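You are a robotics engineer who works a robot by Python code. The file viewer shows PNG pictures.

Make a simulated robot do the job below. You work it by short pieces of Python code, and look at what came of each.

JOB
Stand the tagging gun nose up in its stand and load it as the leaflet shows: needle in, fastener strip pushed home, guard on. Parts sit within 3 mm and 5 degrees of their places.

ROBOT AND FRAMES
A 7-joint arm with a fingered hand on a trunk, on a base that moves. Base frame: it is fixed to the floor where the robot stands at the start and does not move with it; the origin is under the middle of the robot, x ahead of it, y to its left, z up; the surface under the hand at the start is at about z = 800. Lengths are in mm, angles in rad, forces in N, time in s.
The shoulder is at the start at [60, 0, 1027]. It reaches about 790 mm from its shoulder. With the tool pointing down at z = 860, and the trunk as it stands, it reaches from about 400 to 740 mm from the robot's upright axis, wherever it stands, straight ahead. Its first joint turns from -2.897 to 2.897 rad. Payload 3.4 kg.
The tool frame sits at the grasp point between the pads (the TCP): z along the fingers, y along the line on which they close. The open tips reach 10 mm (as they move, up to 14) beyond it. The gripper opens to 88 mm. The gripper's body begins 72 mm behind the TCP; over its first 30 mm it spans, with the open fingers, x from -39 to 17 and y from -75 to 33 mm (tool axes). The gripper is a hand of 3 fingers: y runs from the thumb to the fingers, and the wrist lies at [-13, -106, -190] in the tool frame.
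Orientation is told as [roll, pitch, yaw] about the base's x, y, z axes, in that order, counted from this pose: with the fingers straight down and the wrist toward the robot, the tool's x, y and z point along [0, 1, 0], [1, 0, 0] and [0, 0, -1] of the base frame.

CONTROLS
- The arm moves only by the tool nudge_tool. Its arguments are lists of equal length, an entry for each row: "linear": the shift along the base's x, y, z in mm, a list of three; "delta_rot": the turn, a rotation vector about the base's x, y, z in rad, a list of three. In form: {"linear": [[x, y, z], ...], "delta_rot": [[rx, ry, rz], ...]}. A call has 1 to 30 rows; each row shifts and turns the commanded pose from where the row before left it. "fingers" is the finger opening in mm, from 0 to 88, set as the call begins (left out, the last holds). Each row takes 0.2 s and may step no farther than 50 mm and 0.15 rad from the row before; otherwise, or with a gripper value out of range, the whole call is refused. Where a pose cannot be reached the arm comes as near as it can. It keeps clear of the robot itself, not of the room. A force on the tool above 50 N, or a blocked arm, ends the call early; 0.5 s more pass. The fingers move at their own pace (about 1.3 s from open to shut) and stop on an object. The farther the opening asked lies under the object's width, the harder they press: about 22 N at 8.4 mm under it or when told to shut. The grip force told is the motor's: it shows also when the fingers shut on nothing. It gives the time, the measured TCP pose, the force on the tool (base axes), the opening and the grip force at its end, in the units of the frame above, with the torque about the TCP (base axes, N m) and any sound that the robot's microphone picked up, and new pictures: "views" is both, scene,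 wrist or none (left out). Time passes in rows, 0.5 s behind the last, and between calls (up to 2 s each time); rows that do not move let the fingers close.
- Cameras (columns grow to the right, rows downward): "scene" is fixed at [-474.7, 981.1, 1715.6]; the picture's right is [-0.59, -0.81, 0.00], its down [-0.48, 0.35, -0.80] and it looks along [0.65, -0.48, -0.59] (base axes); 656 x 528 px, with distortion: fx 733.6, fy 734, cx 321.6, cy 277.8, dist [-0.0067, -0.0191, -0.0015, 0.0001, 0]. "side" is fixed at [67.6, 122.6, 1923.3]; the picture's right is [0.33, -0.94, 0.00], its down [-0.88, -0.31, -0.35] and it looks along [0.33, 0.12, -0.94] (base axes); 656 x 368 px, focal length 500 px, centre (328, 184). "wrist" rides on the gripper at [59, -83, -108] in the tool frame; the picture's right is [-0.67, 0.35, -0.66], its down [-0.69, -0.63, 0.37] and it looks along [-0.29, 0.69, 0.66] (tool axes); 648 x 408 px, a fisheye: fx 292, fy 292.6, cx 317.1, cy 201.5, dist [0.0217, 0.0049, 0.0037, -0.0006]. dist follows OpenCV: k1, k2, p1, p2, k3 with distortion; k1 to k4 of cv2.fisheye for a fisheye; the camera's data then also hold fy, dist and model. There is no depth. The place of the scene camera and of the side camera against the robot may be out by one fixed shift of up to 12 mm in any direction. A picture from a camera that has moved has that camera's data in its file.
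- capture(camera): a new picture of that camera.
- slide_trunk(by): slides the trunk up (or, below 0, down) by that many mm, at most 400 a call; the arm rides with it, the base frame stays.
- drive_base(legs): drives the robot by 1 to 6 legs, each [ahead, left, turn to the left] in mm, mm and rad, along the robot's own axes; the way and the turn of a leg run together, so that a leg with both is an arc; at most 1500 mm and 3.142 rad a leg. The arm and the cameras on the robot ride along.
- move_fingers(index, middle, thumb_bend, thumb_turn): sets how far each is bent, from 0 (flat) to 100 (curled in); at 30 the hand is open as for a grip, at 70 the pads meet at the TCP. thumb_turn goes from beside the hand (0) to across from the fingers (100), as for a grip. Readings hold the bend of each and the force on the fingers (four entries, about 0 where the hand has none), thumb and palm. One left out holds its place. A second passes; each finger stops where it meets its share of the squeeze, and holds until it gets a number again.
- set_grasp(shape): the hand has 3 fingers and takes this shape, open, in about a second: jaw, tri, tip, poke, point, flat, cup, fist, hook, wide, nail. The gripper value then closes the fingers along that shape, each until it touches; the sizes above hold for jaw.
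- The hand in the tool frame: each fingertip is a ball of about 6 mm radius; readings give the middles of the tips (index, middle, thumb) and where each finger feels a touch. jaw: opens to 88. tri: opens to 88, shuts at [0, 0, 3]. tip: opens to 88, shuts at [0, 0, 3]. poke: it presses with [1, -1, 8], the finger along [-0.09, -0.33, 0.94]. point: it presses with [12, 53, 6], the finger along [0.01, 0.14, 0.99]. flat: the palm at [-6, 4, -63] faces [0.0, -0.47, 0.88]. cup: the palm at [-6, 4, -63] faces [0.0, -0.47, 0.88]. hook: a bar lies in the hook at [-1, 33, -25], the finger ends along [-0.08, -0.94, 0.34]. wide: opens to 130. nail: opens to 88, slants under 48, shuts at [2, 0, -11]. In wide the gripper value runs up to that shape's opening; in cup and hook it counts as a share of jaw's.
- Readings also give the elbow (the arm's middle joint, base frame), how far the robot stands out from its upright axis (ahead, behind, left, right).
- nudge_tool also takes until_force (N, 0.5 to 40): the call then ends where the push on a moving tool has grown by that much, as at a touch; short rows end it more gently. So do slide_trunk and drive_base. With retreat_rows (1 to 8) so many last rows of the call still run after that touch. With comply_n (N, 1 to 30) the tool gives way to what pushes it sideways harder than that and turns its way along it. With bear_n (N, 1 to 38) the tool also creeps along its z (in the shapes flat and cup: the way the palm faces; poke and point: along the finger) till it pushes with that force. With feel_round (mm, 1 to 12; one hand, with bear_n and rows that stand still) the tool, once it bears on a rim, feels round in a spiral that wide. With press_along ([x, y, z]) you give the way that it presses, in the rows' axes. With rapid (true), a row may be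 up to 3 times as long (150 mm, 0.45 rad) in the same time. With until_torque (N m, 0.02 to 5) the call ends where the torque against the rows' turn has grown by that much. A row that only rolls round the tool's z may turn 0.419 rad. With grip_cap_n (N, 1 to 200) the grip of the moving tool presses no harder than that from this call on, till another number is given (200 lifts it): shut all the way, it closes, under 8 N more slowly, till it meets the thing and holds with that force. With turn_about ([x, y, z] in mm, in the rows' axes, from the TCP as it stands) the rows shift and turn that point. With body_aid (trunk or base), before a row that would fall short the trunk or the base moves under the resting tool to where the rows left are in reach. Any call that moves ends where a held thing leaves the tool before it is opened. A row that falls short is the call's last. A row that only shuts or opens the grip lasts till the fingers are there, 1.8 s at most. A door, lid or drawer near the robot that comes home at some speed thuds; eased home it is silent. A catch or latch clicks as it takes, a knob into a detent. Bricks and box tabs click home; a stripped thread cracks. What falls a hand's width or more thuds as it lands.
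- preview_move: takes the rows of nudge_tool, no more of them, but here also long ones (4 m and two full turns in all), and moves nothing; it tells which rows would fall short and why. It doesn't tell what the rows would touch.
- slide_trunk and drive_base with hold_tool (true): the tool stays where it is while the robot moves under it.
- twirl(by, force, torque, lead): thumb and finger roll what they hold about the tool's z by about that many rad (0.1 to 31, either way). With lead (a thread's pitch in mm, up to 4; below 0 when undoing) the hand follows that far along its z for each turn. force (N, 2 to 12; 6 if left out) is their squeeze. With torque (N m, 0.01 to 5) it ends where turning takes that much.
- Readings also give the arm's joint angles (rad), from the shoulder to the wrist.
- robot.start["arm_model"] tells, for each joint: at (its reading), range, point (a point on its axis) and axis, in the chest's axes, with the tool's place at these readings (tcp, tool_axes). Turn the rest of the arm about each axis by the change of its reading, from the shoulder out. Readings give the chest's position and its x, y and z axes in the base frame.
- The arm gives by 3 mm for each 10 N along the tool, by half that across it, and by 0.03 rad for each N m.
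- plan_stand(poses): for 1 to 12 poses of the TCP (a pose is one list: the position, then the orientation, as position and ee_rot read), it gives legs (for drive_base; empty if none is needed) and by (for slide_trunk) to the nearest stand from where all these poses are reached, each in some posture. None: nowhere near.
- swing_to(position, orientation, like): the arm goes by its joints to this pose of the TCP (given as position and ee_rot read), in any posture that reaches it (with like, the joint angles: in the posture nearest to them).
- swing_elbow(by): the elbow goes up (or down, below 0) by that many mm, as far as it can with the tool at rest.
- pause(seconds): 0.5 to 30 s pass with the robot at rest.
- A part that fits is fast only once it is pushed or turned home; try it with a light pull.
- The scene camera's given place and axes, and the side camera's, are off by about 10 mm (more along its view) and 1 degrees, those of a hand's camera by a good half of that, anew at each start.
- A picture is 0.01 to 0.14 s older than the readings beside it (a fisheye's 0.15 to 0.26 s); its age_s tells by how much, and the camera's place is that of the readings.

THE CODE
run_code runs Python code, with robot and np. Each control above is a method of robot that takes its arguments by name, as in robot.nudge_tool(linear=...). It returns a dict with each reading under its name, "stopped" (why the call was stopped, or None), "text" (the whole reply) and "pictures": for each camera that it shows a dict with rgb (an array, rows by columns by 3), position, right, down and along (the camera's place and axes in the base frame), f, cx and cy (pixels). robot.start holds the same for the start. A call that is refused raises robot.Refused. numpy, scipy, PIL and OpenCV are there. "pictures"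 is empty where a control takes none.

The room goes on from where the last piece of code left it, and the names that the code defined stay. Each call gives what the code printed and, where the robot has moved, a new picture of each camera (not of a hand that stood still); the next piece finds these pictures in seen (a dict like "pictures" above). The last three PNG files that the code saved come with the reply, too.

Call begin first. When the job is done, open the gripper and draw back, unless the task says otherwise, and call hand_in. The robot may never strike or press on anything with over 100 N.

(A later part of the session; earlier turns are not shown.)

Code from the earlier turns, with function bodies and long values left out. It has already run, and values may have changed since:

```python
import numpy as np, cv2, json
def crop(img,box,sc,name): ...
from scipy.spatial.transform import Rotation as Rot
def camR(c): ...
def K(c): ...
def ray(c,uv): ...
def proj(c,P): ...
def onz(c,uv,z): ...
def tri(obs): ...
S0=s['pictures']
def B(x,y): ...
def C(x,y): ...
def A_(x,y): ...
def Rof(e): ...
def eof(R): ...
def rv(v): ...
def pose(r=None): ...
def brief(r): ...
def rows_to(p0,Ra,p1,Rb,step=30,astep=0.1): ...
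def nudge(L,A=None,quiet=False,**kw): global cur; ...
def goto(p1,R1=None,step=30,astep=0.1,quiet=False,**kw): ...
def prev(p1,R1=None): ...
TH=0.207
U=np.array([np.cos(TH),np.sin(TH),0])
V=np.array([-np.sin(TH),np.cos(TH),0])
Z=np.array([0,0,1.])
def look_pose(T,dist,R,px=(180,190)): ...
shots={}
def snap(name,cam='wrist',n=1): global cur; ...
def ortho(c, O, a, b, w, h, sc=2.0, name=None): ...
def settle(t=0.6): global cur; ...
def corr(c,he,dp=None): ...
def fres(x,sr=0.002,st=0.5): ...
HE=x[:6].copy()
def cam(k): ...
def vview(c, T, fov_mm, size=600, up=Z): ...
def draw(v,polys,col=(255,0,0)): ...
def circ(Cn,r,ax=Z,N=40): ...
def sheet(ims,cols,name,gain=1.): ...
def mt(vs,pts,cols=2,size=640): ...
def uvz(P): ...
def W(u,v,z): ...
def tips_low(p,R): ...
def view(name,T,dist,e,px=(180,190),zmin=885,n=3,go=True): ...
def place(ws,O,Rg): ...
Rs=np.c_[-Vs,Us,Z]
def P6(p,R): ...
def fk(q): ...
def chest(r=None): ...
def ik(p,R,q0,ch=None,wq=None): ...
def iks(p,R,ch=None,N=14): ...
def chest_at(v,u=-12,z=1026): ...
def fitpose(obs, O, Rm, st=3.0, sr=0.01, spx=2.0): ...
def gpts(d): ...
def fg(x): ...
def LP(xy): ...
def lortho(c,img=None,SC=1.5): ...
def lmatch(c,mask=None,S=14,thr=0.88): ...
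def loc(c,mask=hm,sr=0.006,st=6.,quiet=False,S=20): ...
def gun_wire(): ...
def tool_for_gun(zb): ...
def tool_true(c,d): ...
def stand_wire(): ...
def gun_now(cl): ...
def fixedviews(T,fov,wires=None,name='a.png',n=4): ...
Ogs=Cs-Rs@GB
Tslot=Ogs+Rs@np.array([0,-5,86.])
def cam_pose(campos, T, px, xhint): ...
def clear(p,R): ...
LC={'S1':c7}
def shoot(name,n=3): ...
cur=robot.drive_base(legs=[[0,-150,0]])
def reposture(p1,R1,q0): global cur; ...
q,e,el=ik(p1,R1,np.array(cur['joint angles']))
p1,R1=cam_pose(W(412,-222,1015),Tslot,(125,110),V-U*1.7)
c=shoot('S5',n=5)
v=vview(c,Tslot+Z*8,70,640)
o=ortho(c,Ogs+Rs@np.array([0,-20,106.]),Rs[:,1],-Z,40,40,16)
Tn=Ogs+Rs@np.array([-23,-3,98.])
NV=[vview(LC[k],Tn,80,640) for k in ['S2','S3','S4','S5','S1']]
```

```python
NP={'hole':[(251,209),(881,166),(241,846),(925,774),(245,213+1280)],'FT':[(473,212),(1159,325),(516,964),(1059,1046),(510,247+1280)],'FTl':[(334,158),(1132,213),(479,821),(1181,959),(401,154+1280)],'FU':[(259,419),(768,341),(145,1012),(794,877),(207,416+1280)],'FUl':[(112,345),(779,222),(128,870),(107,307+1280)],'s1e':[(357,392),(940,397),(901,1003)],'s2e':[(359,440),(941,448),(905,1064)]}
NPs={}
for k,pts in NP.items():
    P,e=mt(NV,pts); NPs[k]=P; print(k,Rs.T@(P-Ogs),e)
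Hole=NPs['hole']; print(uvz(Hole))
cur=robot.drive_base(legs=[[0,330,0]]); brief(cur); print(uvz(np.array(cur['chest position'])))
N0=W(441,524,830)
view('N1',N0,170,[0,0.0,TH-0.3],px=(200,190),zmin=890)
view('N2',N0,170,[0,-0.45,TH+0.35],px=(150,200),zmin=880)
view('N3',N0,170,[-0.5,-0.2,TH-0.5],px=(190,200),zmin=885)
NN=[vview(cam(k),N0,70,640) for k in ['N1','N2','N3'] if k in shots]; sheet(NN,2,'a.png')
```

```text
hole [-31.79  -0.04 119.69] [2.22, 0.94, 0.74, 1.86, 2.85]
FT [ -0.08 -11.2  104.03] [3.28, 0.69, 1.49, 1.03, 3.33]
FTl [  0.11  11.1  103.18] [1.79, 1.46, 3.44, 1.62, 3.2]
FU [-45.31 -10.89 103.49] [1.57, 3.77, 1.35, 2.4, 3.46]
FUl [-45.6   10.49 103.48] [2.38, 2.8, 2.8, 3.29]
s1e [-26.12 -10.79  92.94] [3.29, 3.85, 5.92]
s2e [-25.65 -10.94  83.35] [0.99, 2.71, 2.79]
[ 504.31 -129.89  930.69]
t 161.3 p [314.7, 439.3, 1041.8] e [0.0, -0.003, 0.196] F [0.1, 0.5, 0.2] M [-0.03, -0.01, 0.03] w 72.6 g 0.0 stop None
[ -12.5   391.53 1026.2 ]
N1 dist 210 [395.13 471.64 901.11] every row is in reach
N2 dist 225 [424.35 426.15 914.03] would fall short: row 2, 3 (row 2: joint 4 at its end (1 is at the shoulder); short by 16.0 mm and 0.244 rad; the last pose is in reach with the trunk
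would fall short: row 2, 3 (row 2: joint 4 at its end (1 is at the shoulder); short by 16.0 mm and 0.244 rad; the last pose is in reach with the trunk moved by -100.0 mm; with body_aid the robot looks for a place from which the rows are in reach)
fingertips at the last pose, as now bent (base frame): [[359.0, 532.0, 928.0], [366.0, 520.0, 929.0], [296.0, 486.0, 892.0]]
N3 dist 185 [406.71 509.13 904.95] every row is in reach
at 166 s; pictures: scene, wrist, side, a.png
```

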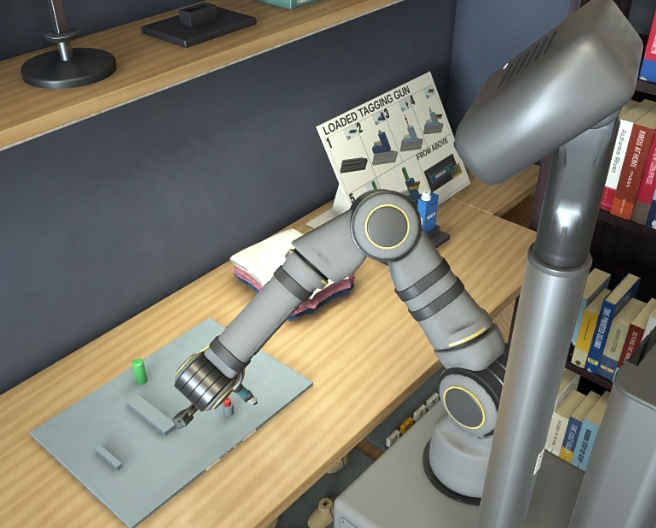

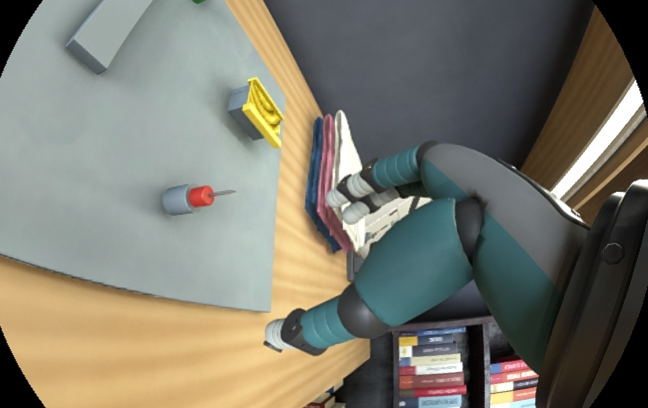

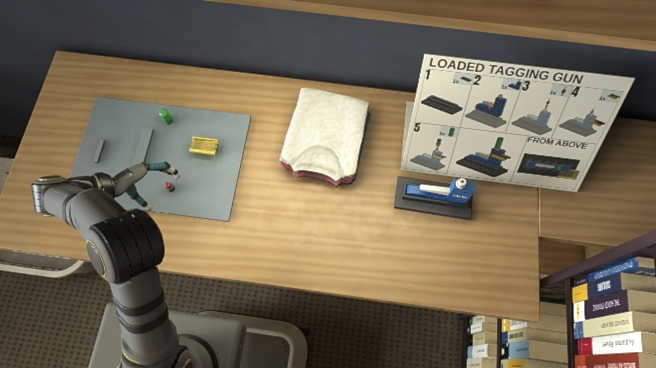

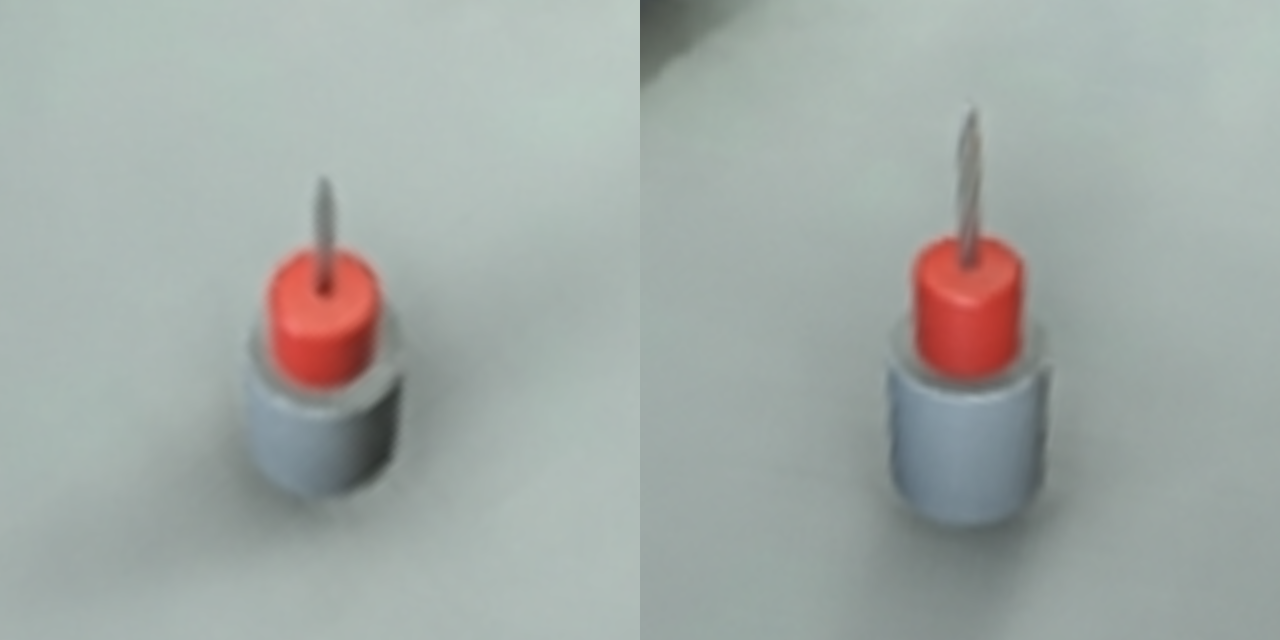

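```python
goto(W(440,524,930),Rof([0,0,TH]),step=20); settle(); snap('N4',n=3); print(cur['joint angles'])
for sh in ['tri','tip','jaw']:
    cur=robot.set_grasp(shape=sh)
    for w_ in [30,10]:
        r=nudge([[0,0,0]]*7,fingers=w_,quiet=True); print(sh,w_,r['gripper_width'],r['fingertips'],r['bend'])
    snap('sh'+sh)
r=nudge([[0,0,0]]*4,fingers=36,quiet=True)
NN=[vview(cam(k),N0,70,640) for k in ['N1','N3','N4','G2','G4','G1']]; sheet(NN[2:],2,'a.png')
sheet([cv2.resize(shots['sh'+k]['rgb'][170:330,240:420],None,fx=2.4,fy=2.4,interpolation=cv2.INTER_CUBIC) for k in ['tri','tip','jaw']],3,'b.png')
```

```text
t 168.6 p [324.8, 603.1, 930.4] e [-0.001, 0.001, 0.21] F [0.2, -0.3, 0.3] M [0.01, -0.03, -0.01] w 72.6 g 0.1 stop None
[0.956, 0.257, 1.442, 2.194, -1.112, 0.552, 1.276]
tri 30 31.0 [[7.0, 19.9, 3.0], [-7.7, 20.5, 3.7], [0.1, -21.1, 1.4]] [57.0, 56.0, 56.0, 100.0]
tri 10 11.2 [[6.8, 11.2, 3.0], [-6.9, 11.4, 3.0], [0.6, -12.0, 1.9]] [65.0, 66.0, 65.0, 100.0]
tip 30 29.2 [[-0.1, 21.1, 4.0], [-7.5, -2.7, -39.2], [0.1, -21.6, 2.3]] [56.0, 93.0, 57.0, 100.0]
tip 10 9.1 [[0.1, 9.8, 4.4], [-7.2, -2.5, -39.0], [-0.4, -10.4, 2.0]] [65.0, 93.0, 65.0, 100.0]
jaw 30 29.2 [[5.4, 21.1, 3.8], [-9.6, 21.0, 3.3], [0.1, -20.7, 2.1]] [56.0, 56.0, 57.0, 100.0]
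jaw 10 9.0 [[4.6, 11.6, 2.9], [-9.4, 10.2, 2.7], [-0.4, -12.9, 3.7]] [66.0, 65.0, 67.0, 100.0]
at 188 s; pictures: scene, wrist, side, a.png, b.png
```

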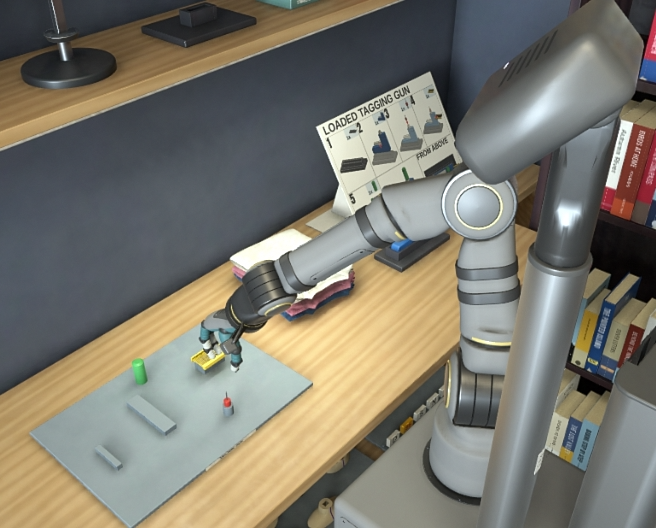

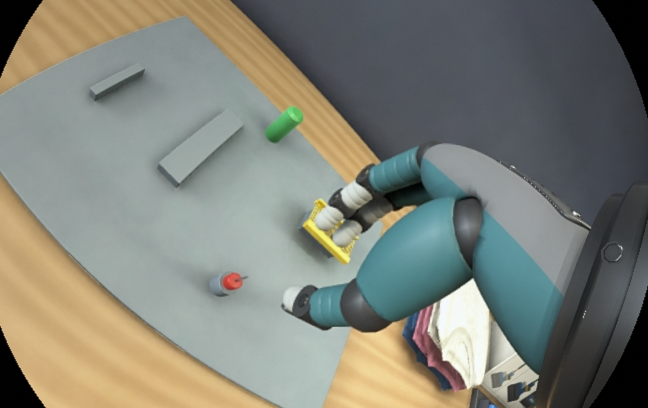

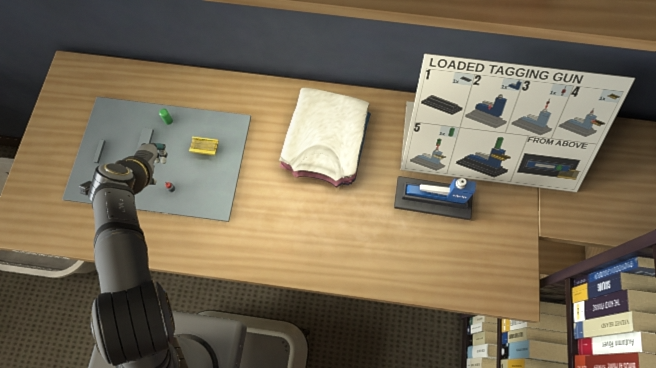

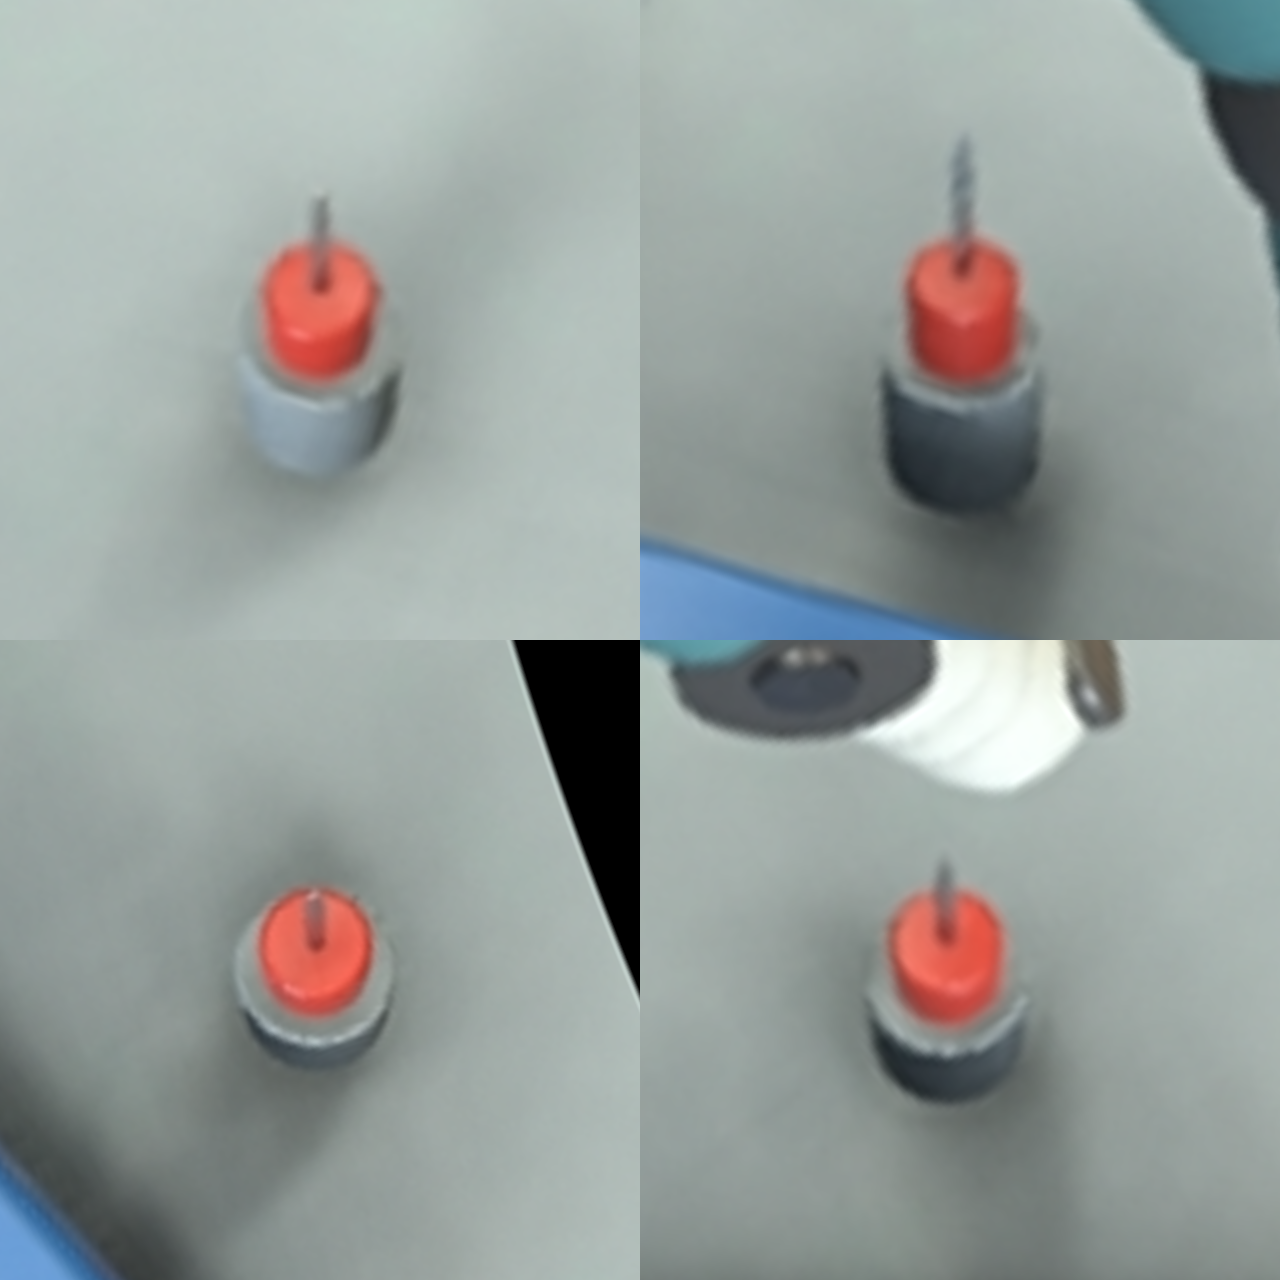

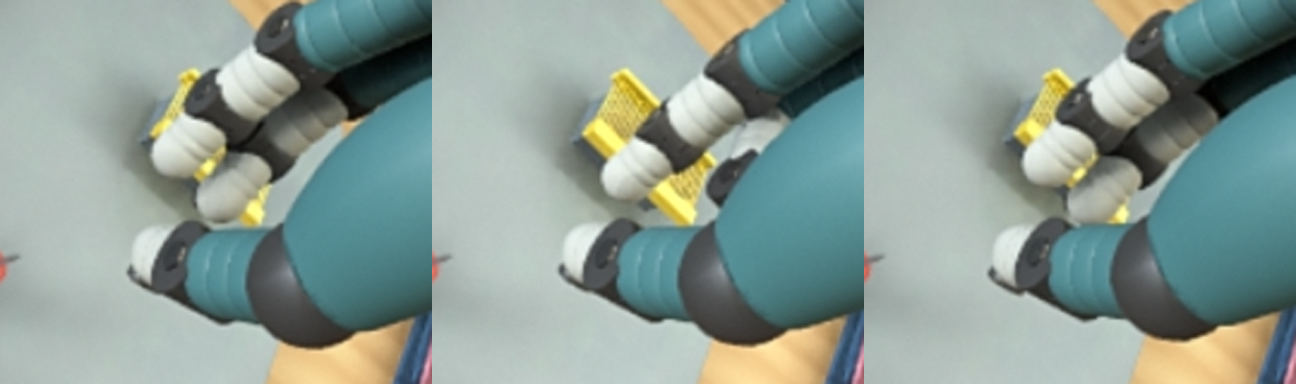

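```python
hub,e=tri(list(zip(NN,[(324,292),(328,268),(321,286),(323,270),(316,305),(306,297)]))); print(uvz(hub),e)
tip,e=tri(list(zip(NN,[(324,176),(332,105),(321,192),(323,133),(314,252),(304,217)]))); print(uvz(tip),e)
def needle_wire(top,ax=Z,holder=False):
    ax=np.array(ax); ws=[circ(top,6,ax),circ(top-ax*14,6,ax),np.array([top,top+ax*22])]
    if holder: ws+=[circ(top-ax*14,9,ax),circ(top-ax*35,9,ax)]
    return ws
cur=robot.set_grasp(shape='tri')
Rn=Rof([0,0,TH])
nudge([[0,0,0]]*5,fingers=36,quiet=True)
goto(hub+Z*42,Rn,step=15); settle(); snap('N5',n=3)
NN2=[draw(vview(cam(k),hub-Z*8,70,640),needle_wire(hub,holder=True),(0,0,255)) for k in ['N3','N5']]; sheet(NN2,2,'a.png')
```

```text
[441.24 523.55 836.62] [8.11, 8.03, 2.86, 6.51, 6.26, 12.12]
[441.32 523.41 856.83] [8.17, 12.35, 2.18, 4.92, 8.35, 12.75]
t 192.2 p [322.3, 603.3, 880.7] e [0.005, 0.005, 0.208] F [1.3, 0.6, -0.4] M [0.03, -0.01, 0.0] w 35.7 g 0.0 stop None
at 193 s; pictures: scene, wrist, side, a.png
```

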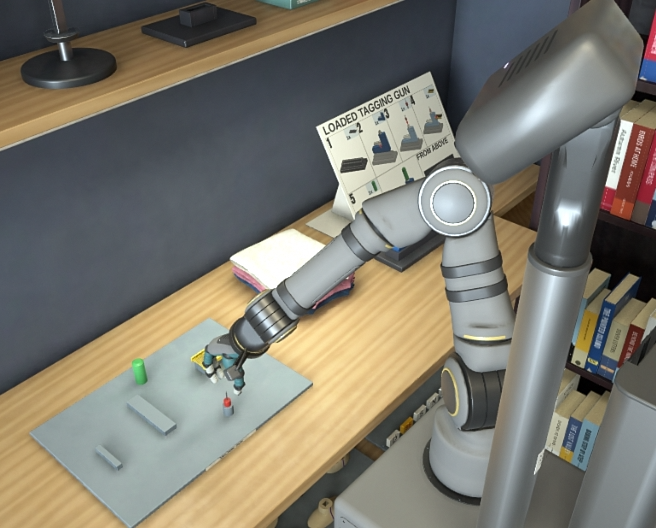

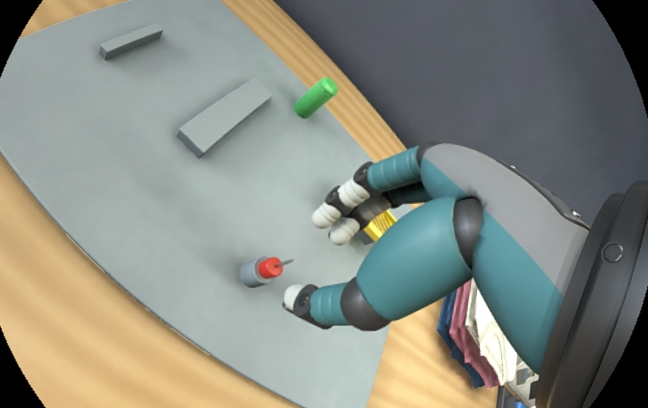

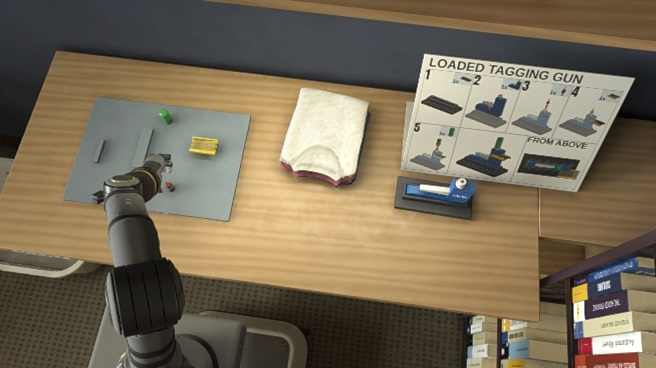

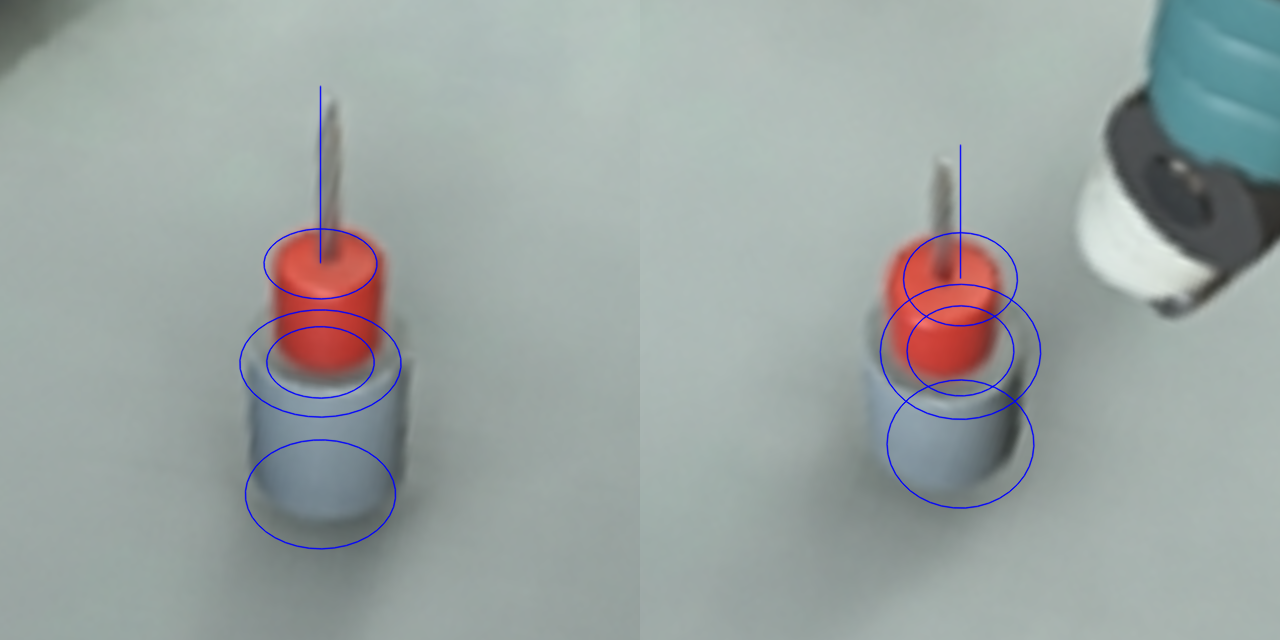

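```python
ts=[];rs_=[]
for k,c in shots.items():
    if c.get('model')=='fisheye': p,R=c['tool']; ts.append(R.T@(c['position']-p)); rs_.append(R.T@camR(c))
ttc=np.mean(ts,0); Rtc=Rot.from_matrix(np.array(rs_)).mean().as_matrix(); print(ttc,np.std(ts,0))
# true camera in the tool frame
CT=dict(S0['wrist']); CT['position']=ttc; CT['right'],CT['down'],CT['along']=Rtc.T; CT=corr(CT,HE)
def toolcam(k): return dict(CT,rgb=shots[k]['rgb'])
def toolpose(c):
    R=camR(c)@camR(CT).T; return c['position']-R@CT['position'],R
c=cam('N5'); h5=onz(NN2[1],(943-640,277),hub[2]); pt,Rt=toolpose(c); print('hub',uvz(h5),'tool',uvz(pt),uvz(np.array(cur['position'])))
d=h5+Z*(-1.3)-U*0.7-pt; print(uvz(d))
nudge([[d[0],d[1],0]],quiet=True); nudge([[0,0,(d[2]+3)/10]]*10,until_force=2); settle(); snap('N6',n=3)
c=cam('N6'); pt,Rt=toolpose(c); print(uvz(pt),uvz(np.array(cur['position'])),cur['fingertips'])
v=vview(c,pt-Z*3,70,900); draw(v,needle_wire(h5),(0,0,255))
for f in cur['fingertips']:
    P=pt+Rt@np.array(f); draw(v,[circ(P,6,P-c['position'])],(0,255,0))
sheet([v],1,'a.png')
```

```text
[  58.5   -83.61 -107.75] [0.87 0.95 1.07]
hub [442.38 524.95 836.62] tool [439.75 524.47 879.09] [439.04 523.85 880.6 ]
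[  1.93   0.47 -43.78]
t 196.0 p [323.7, 604.7, 836.9] e [0.003, 0.006, 0.208] F [-0.6, 0.1, -0.1] M [0.0, 0.0, 0.02] w 35.7 g 0.1 stop None
[441.04 524.72 836.33] [441.09 525.36 836.8 ] [[6.9, 24.3, 4.4], [-7.5, 23.8, 2.8], [0.0, -24.0, 1.7]]
at 197 s; pictures: scene, wrist, side, a.png
```

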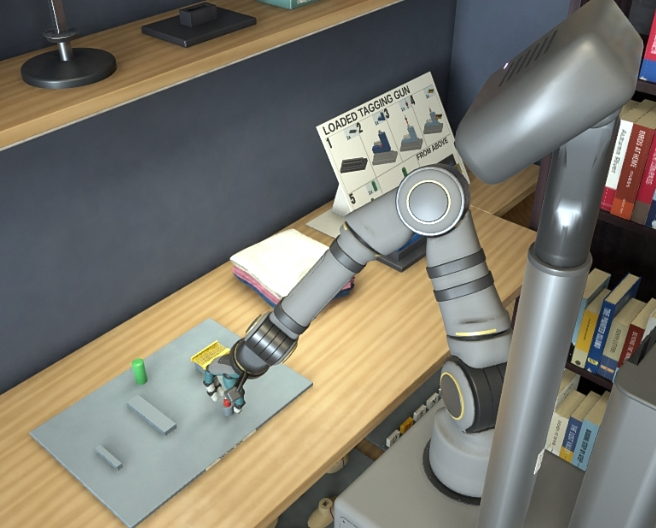

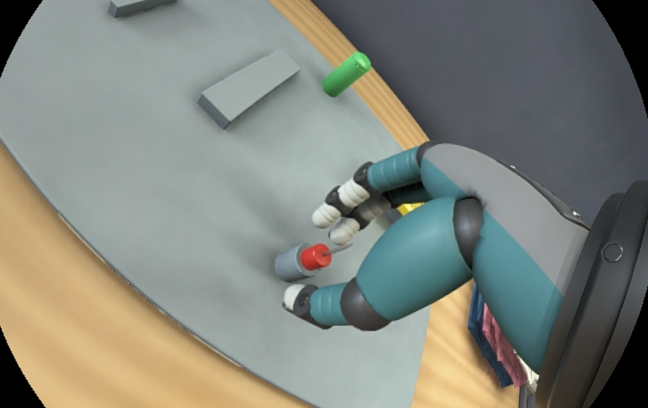

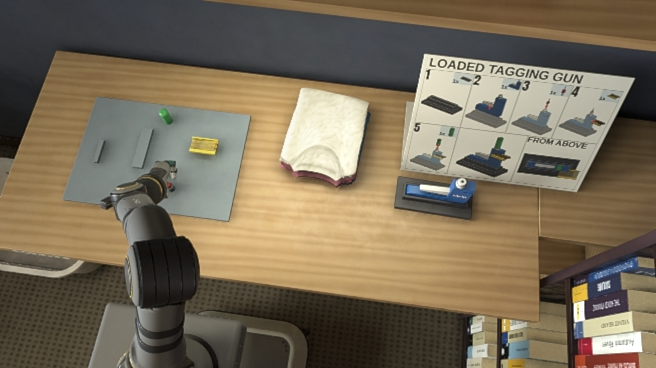

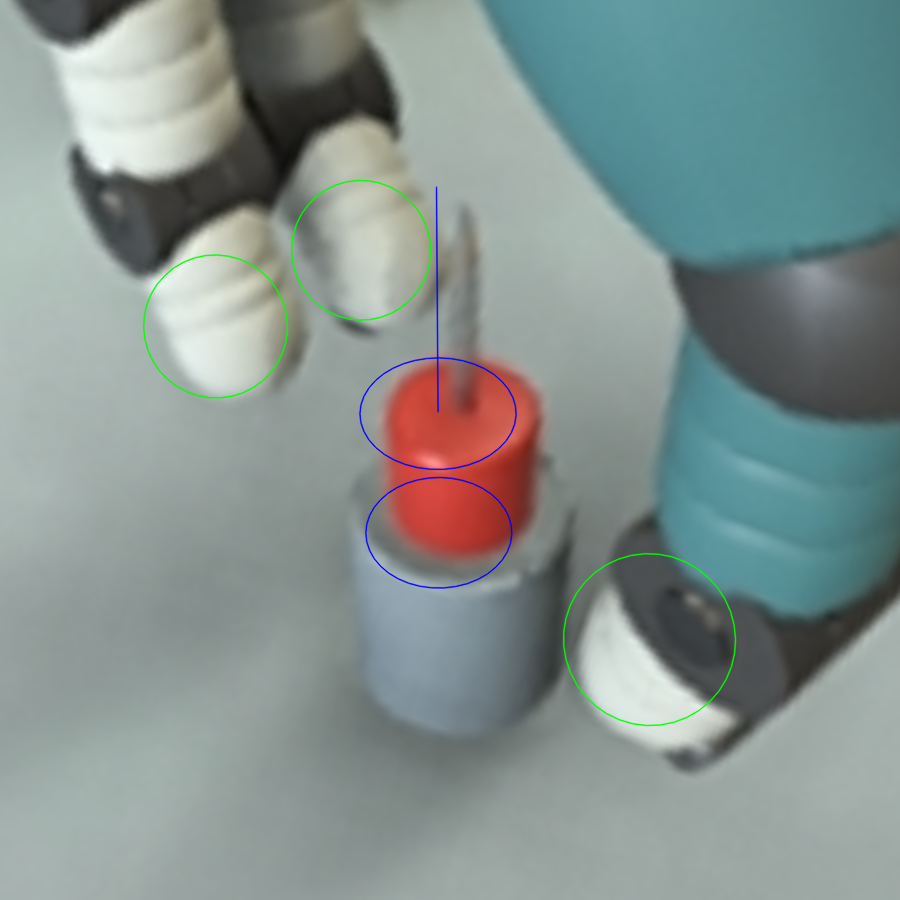

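```python
nudge([[0,0,-0.8]],quiet=True)
nudge([[0,0,0]]*4,fingers=20,quiet=True)
r=nudge([[0,0,0]]*8,fingers=0,grip_cap_n=7); print(r['finger forces'],r['fingertips'],r.get('touch'),r.get('mean force'))
snap('N7',n=3)
def handview(k,fov=60,T=(0,0,6),size=640):
    return vview(toolcam(k),np.array(T,float),fov,size,up=np.array([0,0,-1.]))
sheet([handview('N6'),handview('N7')],2,'a.png')
```

```text
t 201.3 p [324.9, 604.2, 837.1] e [0.001, 0.007, 0.209] F [1.8, -0.4, -1.4] M [-0.03, -0.02, -0.04] w 6.7 g 6.9 stop None
[3.4, 6.2, 0.0, 0.1, 4.9, 0.0] [[7.0, 8.0, 2.3], [-7.7, 10.6, 4.4], [0.2, -8.8, 2.3]] [[4.2, 5.1, 4.5], [-4.3, 7.6, 8.5], [-0.2, -4.9, 2.9]] [1.56, -0.36, 0.67]
at 201 s; pictures: scene, wrist, side, a.png
```

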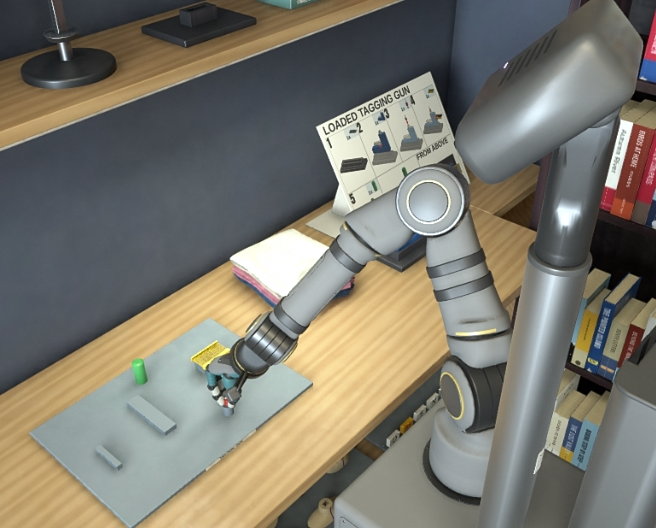

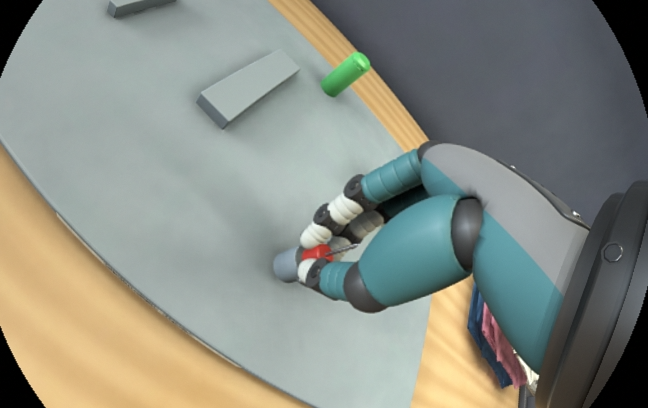

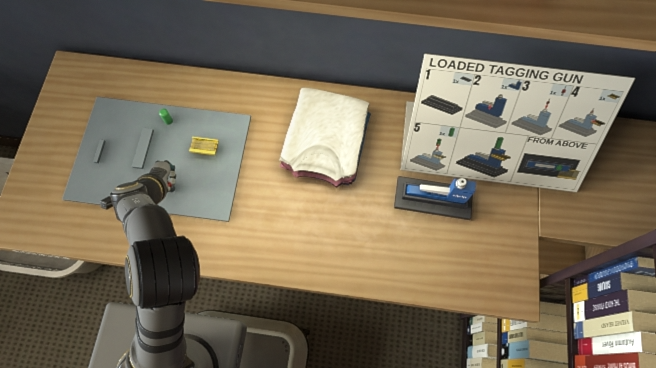

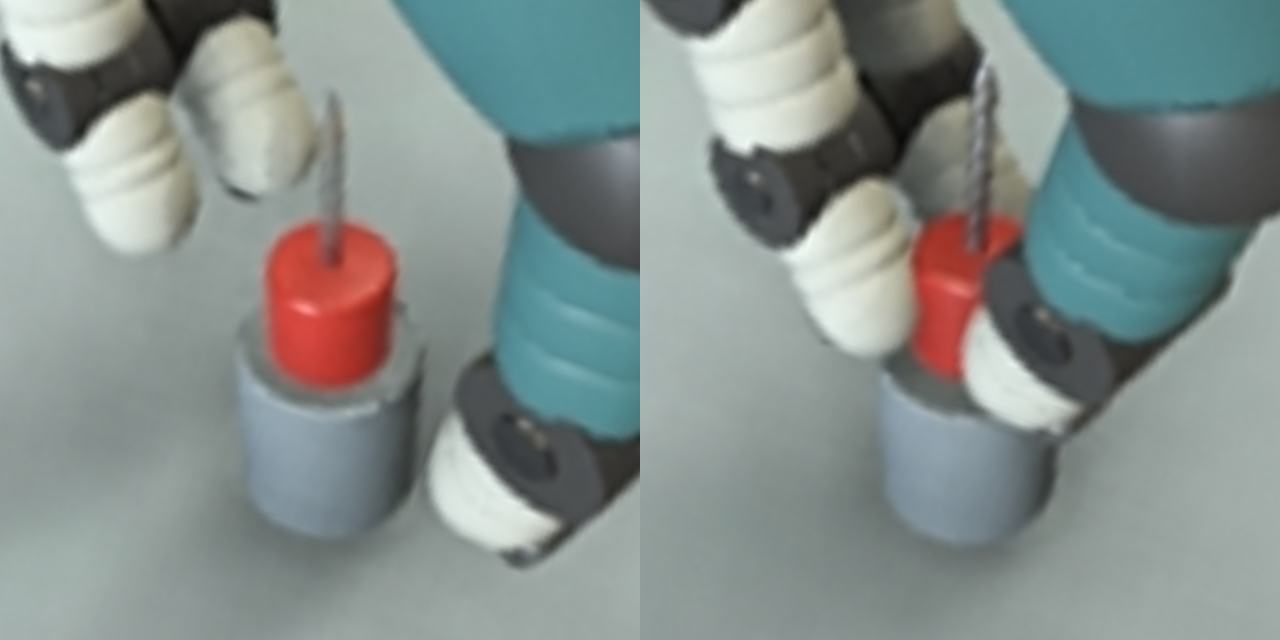

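```python
nudge([[0,0,0]]*4,fingers=22,quiet=True)
nudge([[0,0,1.0]]*2,quiet=True); settle(); snap('N8',n=2)
r=nudge([[0,0,0]]*8,fingers=0,grip_cap_n=7); print(r['finger forces'],r['fingertips'],r.get('touch'),r.get('mean force'))
snap('N9',n=3)
sheet([handview('N8'),handview('N9')],2,'a.png')
```

```text
t 207.7 p [323.6, 603.7, 840.0] e [0.003, 0.004, 0.208] F [2.2, -0.9, 0.0] M [-0.01, -0.01, 0.0] w 6.4 g 7.1 stop None
[4.3, 5.1, 0.0, 0.0, 5.4, 0.0] [[7.5, 7.3, 2.7], [-7.2, 5.7, 3.2], [0.0, -10.0, 1.5]] [[5.6, 4.9, 2.3], [-3.3, 4.7, 5.7], [1.3, -5.2, 2.6]] [0.68, -0.29, 0.15]
at 208 s; pictures: scene, wrist, side, a.png
```

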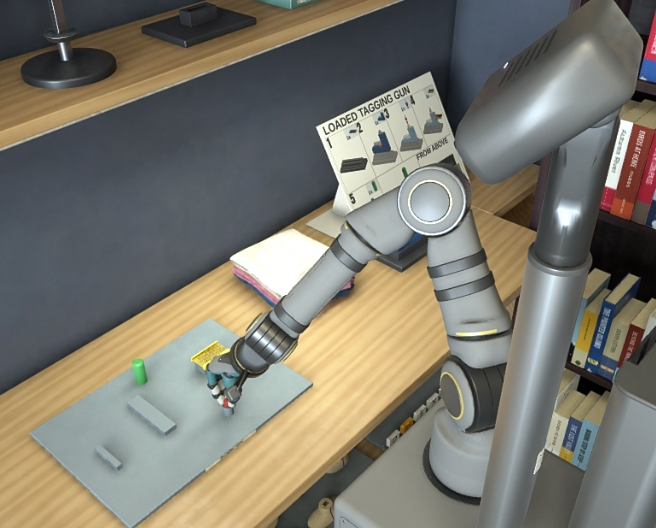

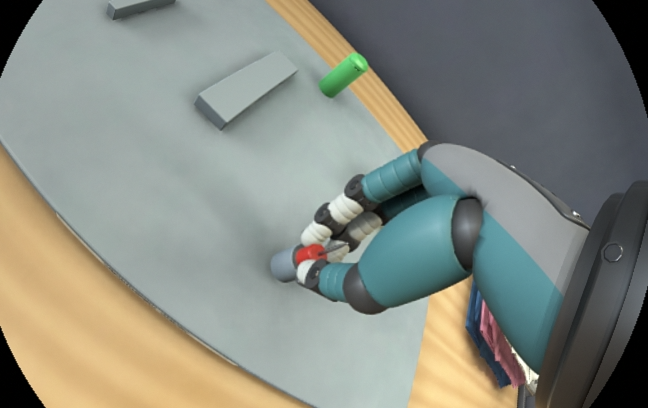

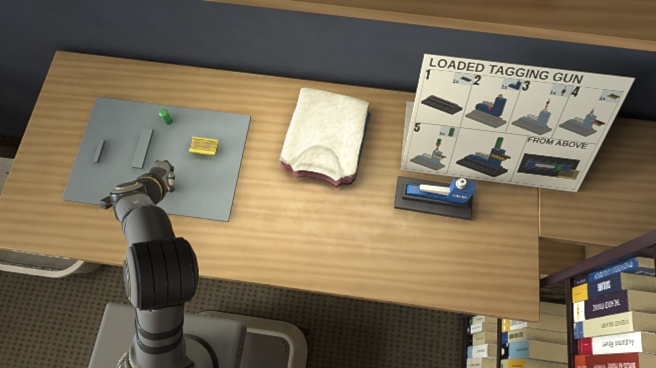

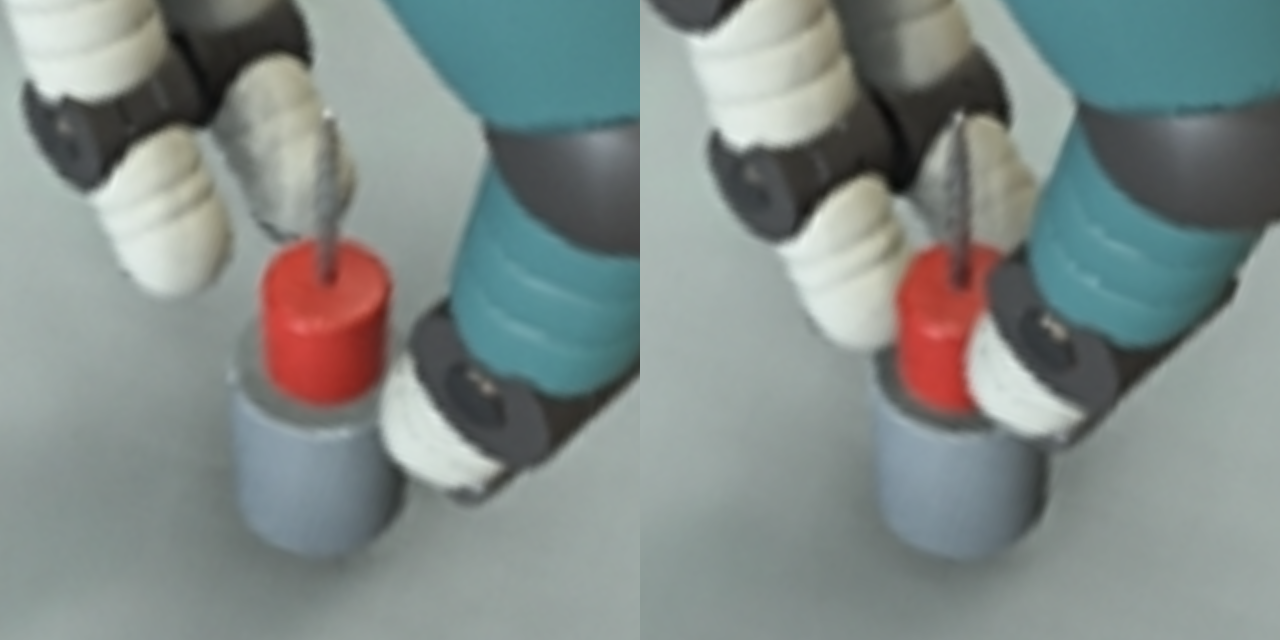

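```python
r=nudge([[0,0,1.5]]*6,until_force=6); snap('N10',n=2)
r=nudge([[0,0,3]]*8,until_force=6); settle(); print(cur['finger forces'],cur['fingertips'],cur.get('touch')); snap('N11',n=4)
sheet([handview('N10',T=(0,0,8)),handview('N11',T=(0,0,8))],2,'a.png')
```

```text
t 209.4 p [324.4, 603.9, 848.1] e [0.003, 0.004, 0.208] F [0.4, 0.4, -0.3] M [0.01, -0.03, 0.05] w 6.4 g 7.1 stop None
t 211.4 p [323.7, 604.8, 871.0] e [0.003, 0.004, 0.208] F [0.7, 0.3, 0.7] M [-0.04, 0.0, 0.03] w 5.9 g 7.0 stop None
[3.8, 3.4, 0.1, 0.0, 5.4, 0.0] [[7.5, 7.3, 2.7], [-6.9, 5.2, 3.1], [0.0, -10.0, 1.5]] [[5.1, 5.5, 3.0], [-3.7, 3.1, 5.0], [1.0, -5.8, 1.9]]
at 212 s; pictures: scene, wrist, side, a.png
```

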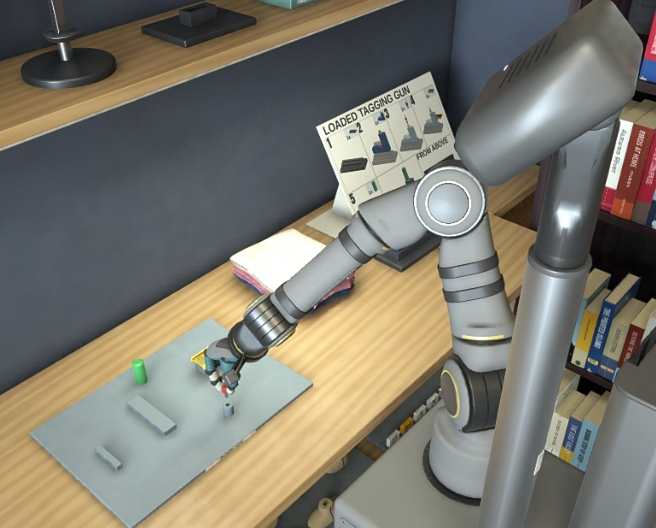

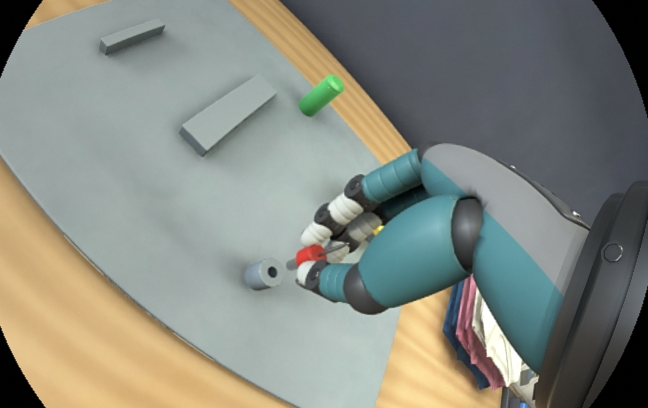

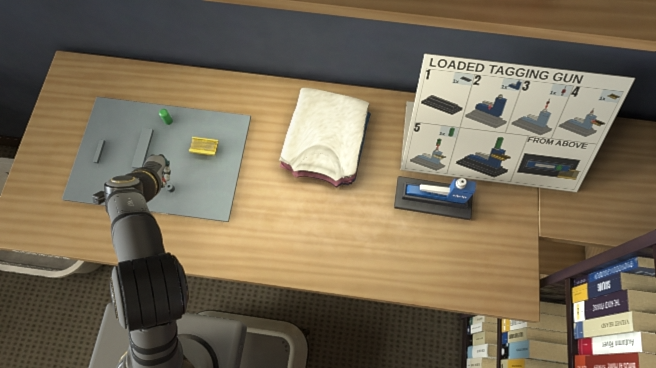

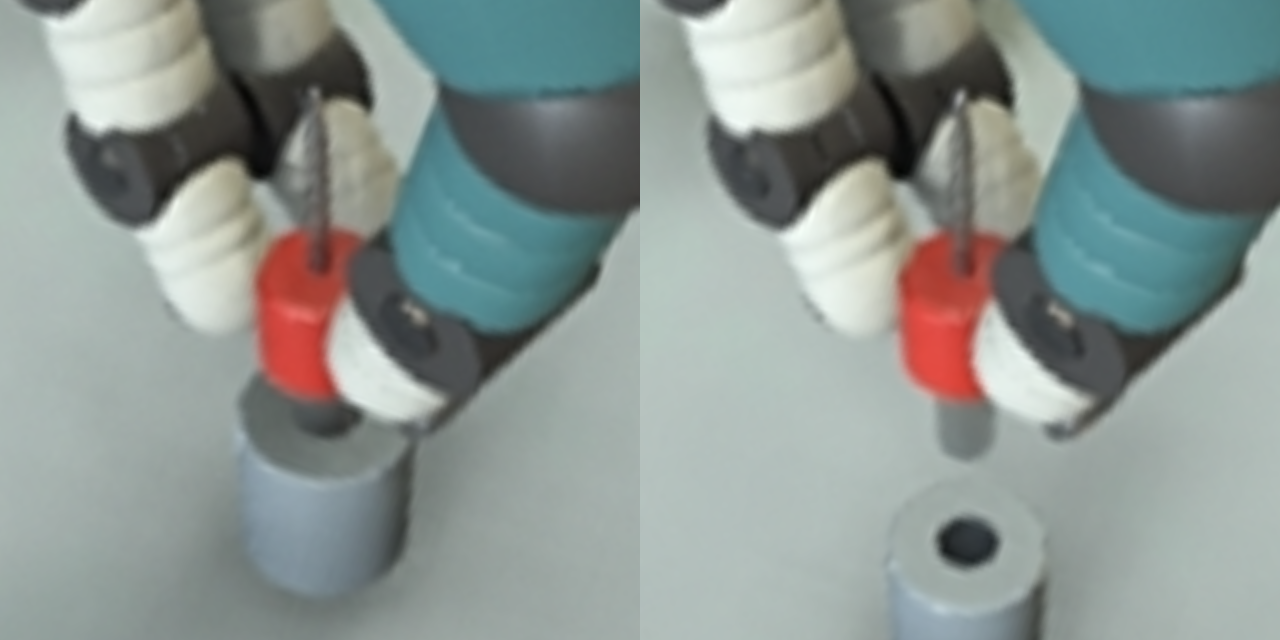

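```python
p,R=pose(); goto(p+Z*140,step=20,quiet=True)
Rn2=Rof([0,0,TH-0.35])
goto(W(460,260,1010),Rn2,step=20); print(cur['joint angles'])
cur=robot.drive_base(legs=[[0,-300,0]]); brief(cur); print(uvz(np.array(cur['chest position'])),uvz(np.array(cur['position'])))
prev(Hole+Z*60,Rn2)
goto(Hole+Z*60,Rn2,step=12); c=shoot('P1'); print(cur['joint angles'],cur['finger forces'])
pt,Rt=toolpose(c); print('tool-hole',uvz(pt-Hole),eof(Rt))
sheet([handview('N11',T=(0,0,8)),handview('P1',T=(0,0,8))],2,'a.png')
```

```text
t 217.9 p [395.3, 350.1, 1012.8] e [0.0, 0.002, -0.139] F [0.8, -0.2, 0.9] M [-0.02, 0.0, 0.02] w 5.1 g 6.7 stop None
[1.78, 0.642, 1.803, 1.998, -1.086, 0.85, 0.78]
t 220.0 p [457.7, 53.4, 1011.4] e [0.0, 0.0, -0.136] F [-0.1, 0.0, 0.5] M [0.0, 0.0, -0.01] w 5.1 g 7.3 stop None
[ -14.07   85.31 1027.2 ] [ 458.9   -41.81 1011.4 ]
every row is in reach
fingertips at the last pose, as now bent (base frame): [[529.0, -18.0, 988.0], [524.0, -31.0, 988.0], [510.0, -22.0, 989.0]]
t 222.3 p [518.4, -23.0, 991.1] e [0.002, 0.004, -0.143] F [0.3, -0.1, -0.3] M [0.04, 0.01, -0.02] w 6.0 g 6.9 stop None
loc n 49 med px 0.03 rot mrad [-1.43  0.45 -2.03] shift [0.57 0.84 0.11] sd [0.16 0.26 0.18]
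[1.534, 0.785, 1.475, 1.709, -1.127, 0.833, 0.567] [3.9, 2.0, 0.0, 0.0, 5.4, 0.1]
tool-hole [-1.72  1.17 59.61] [ 0.    0.   -0.14]
at 223 s; pictures: scene, wrist, side, a.png
```

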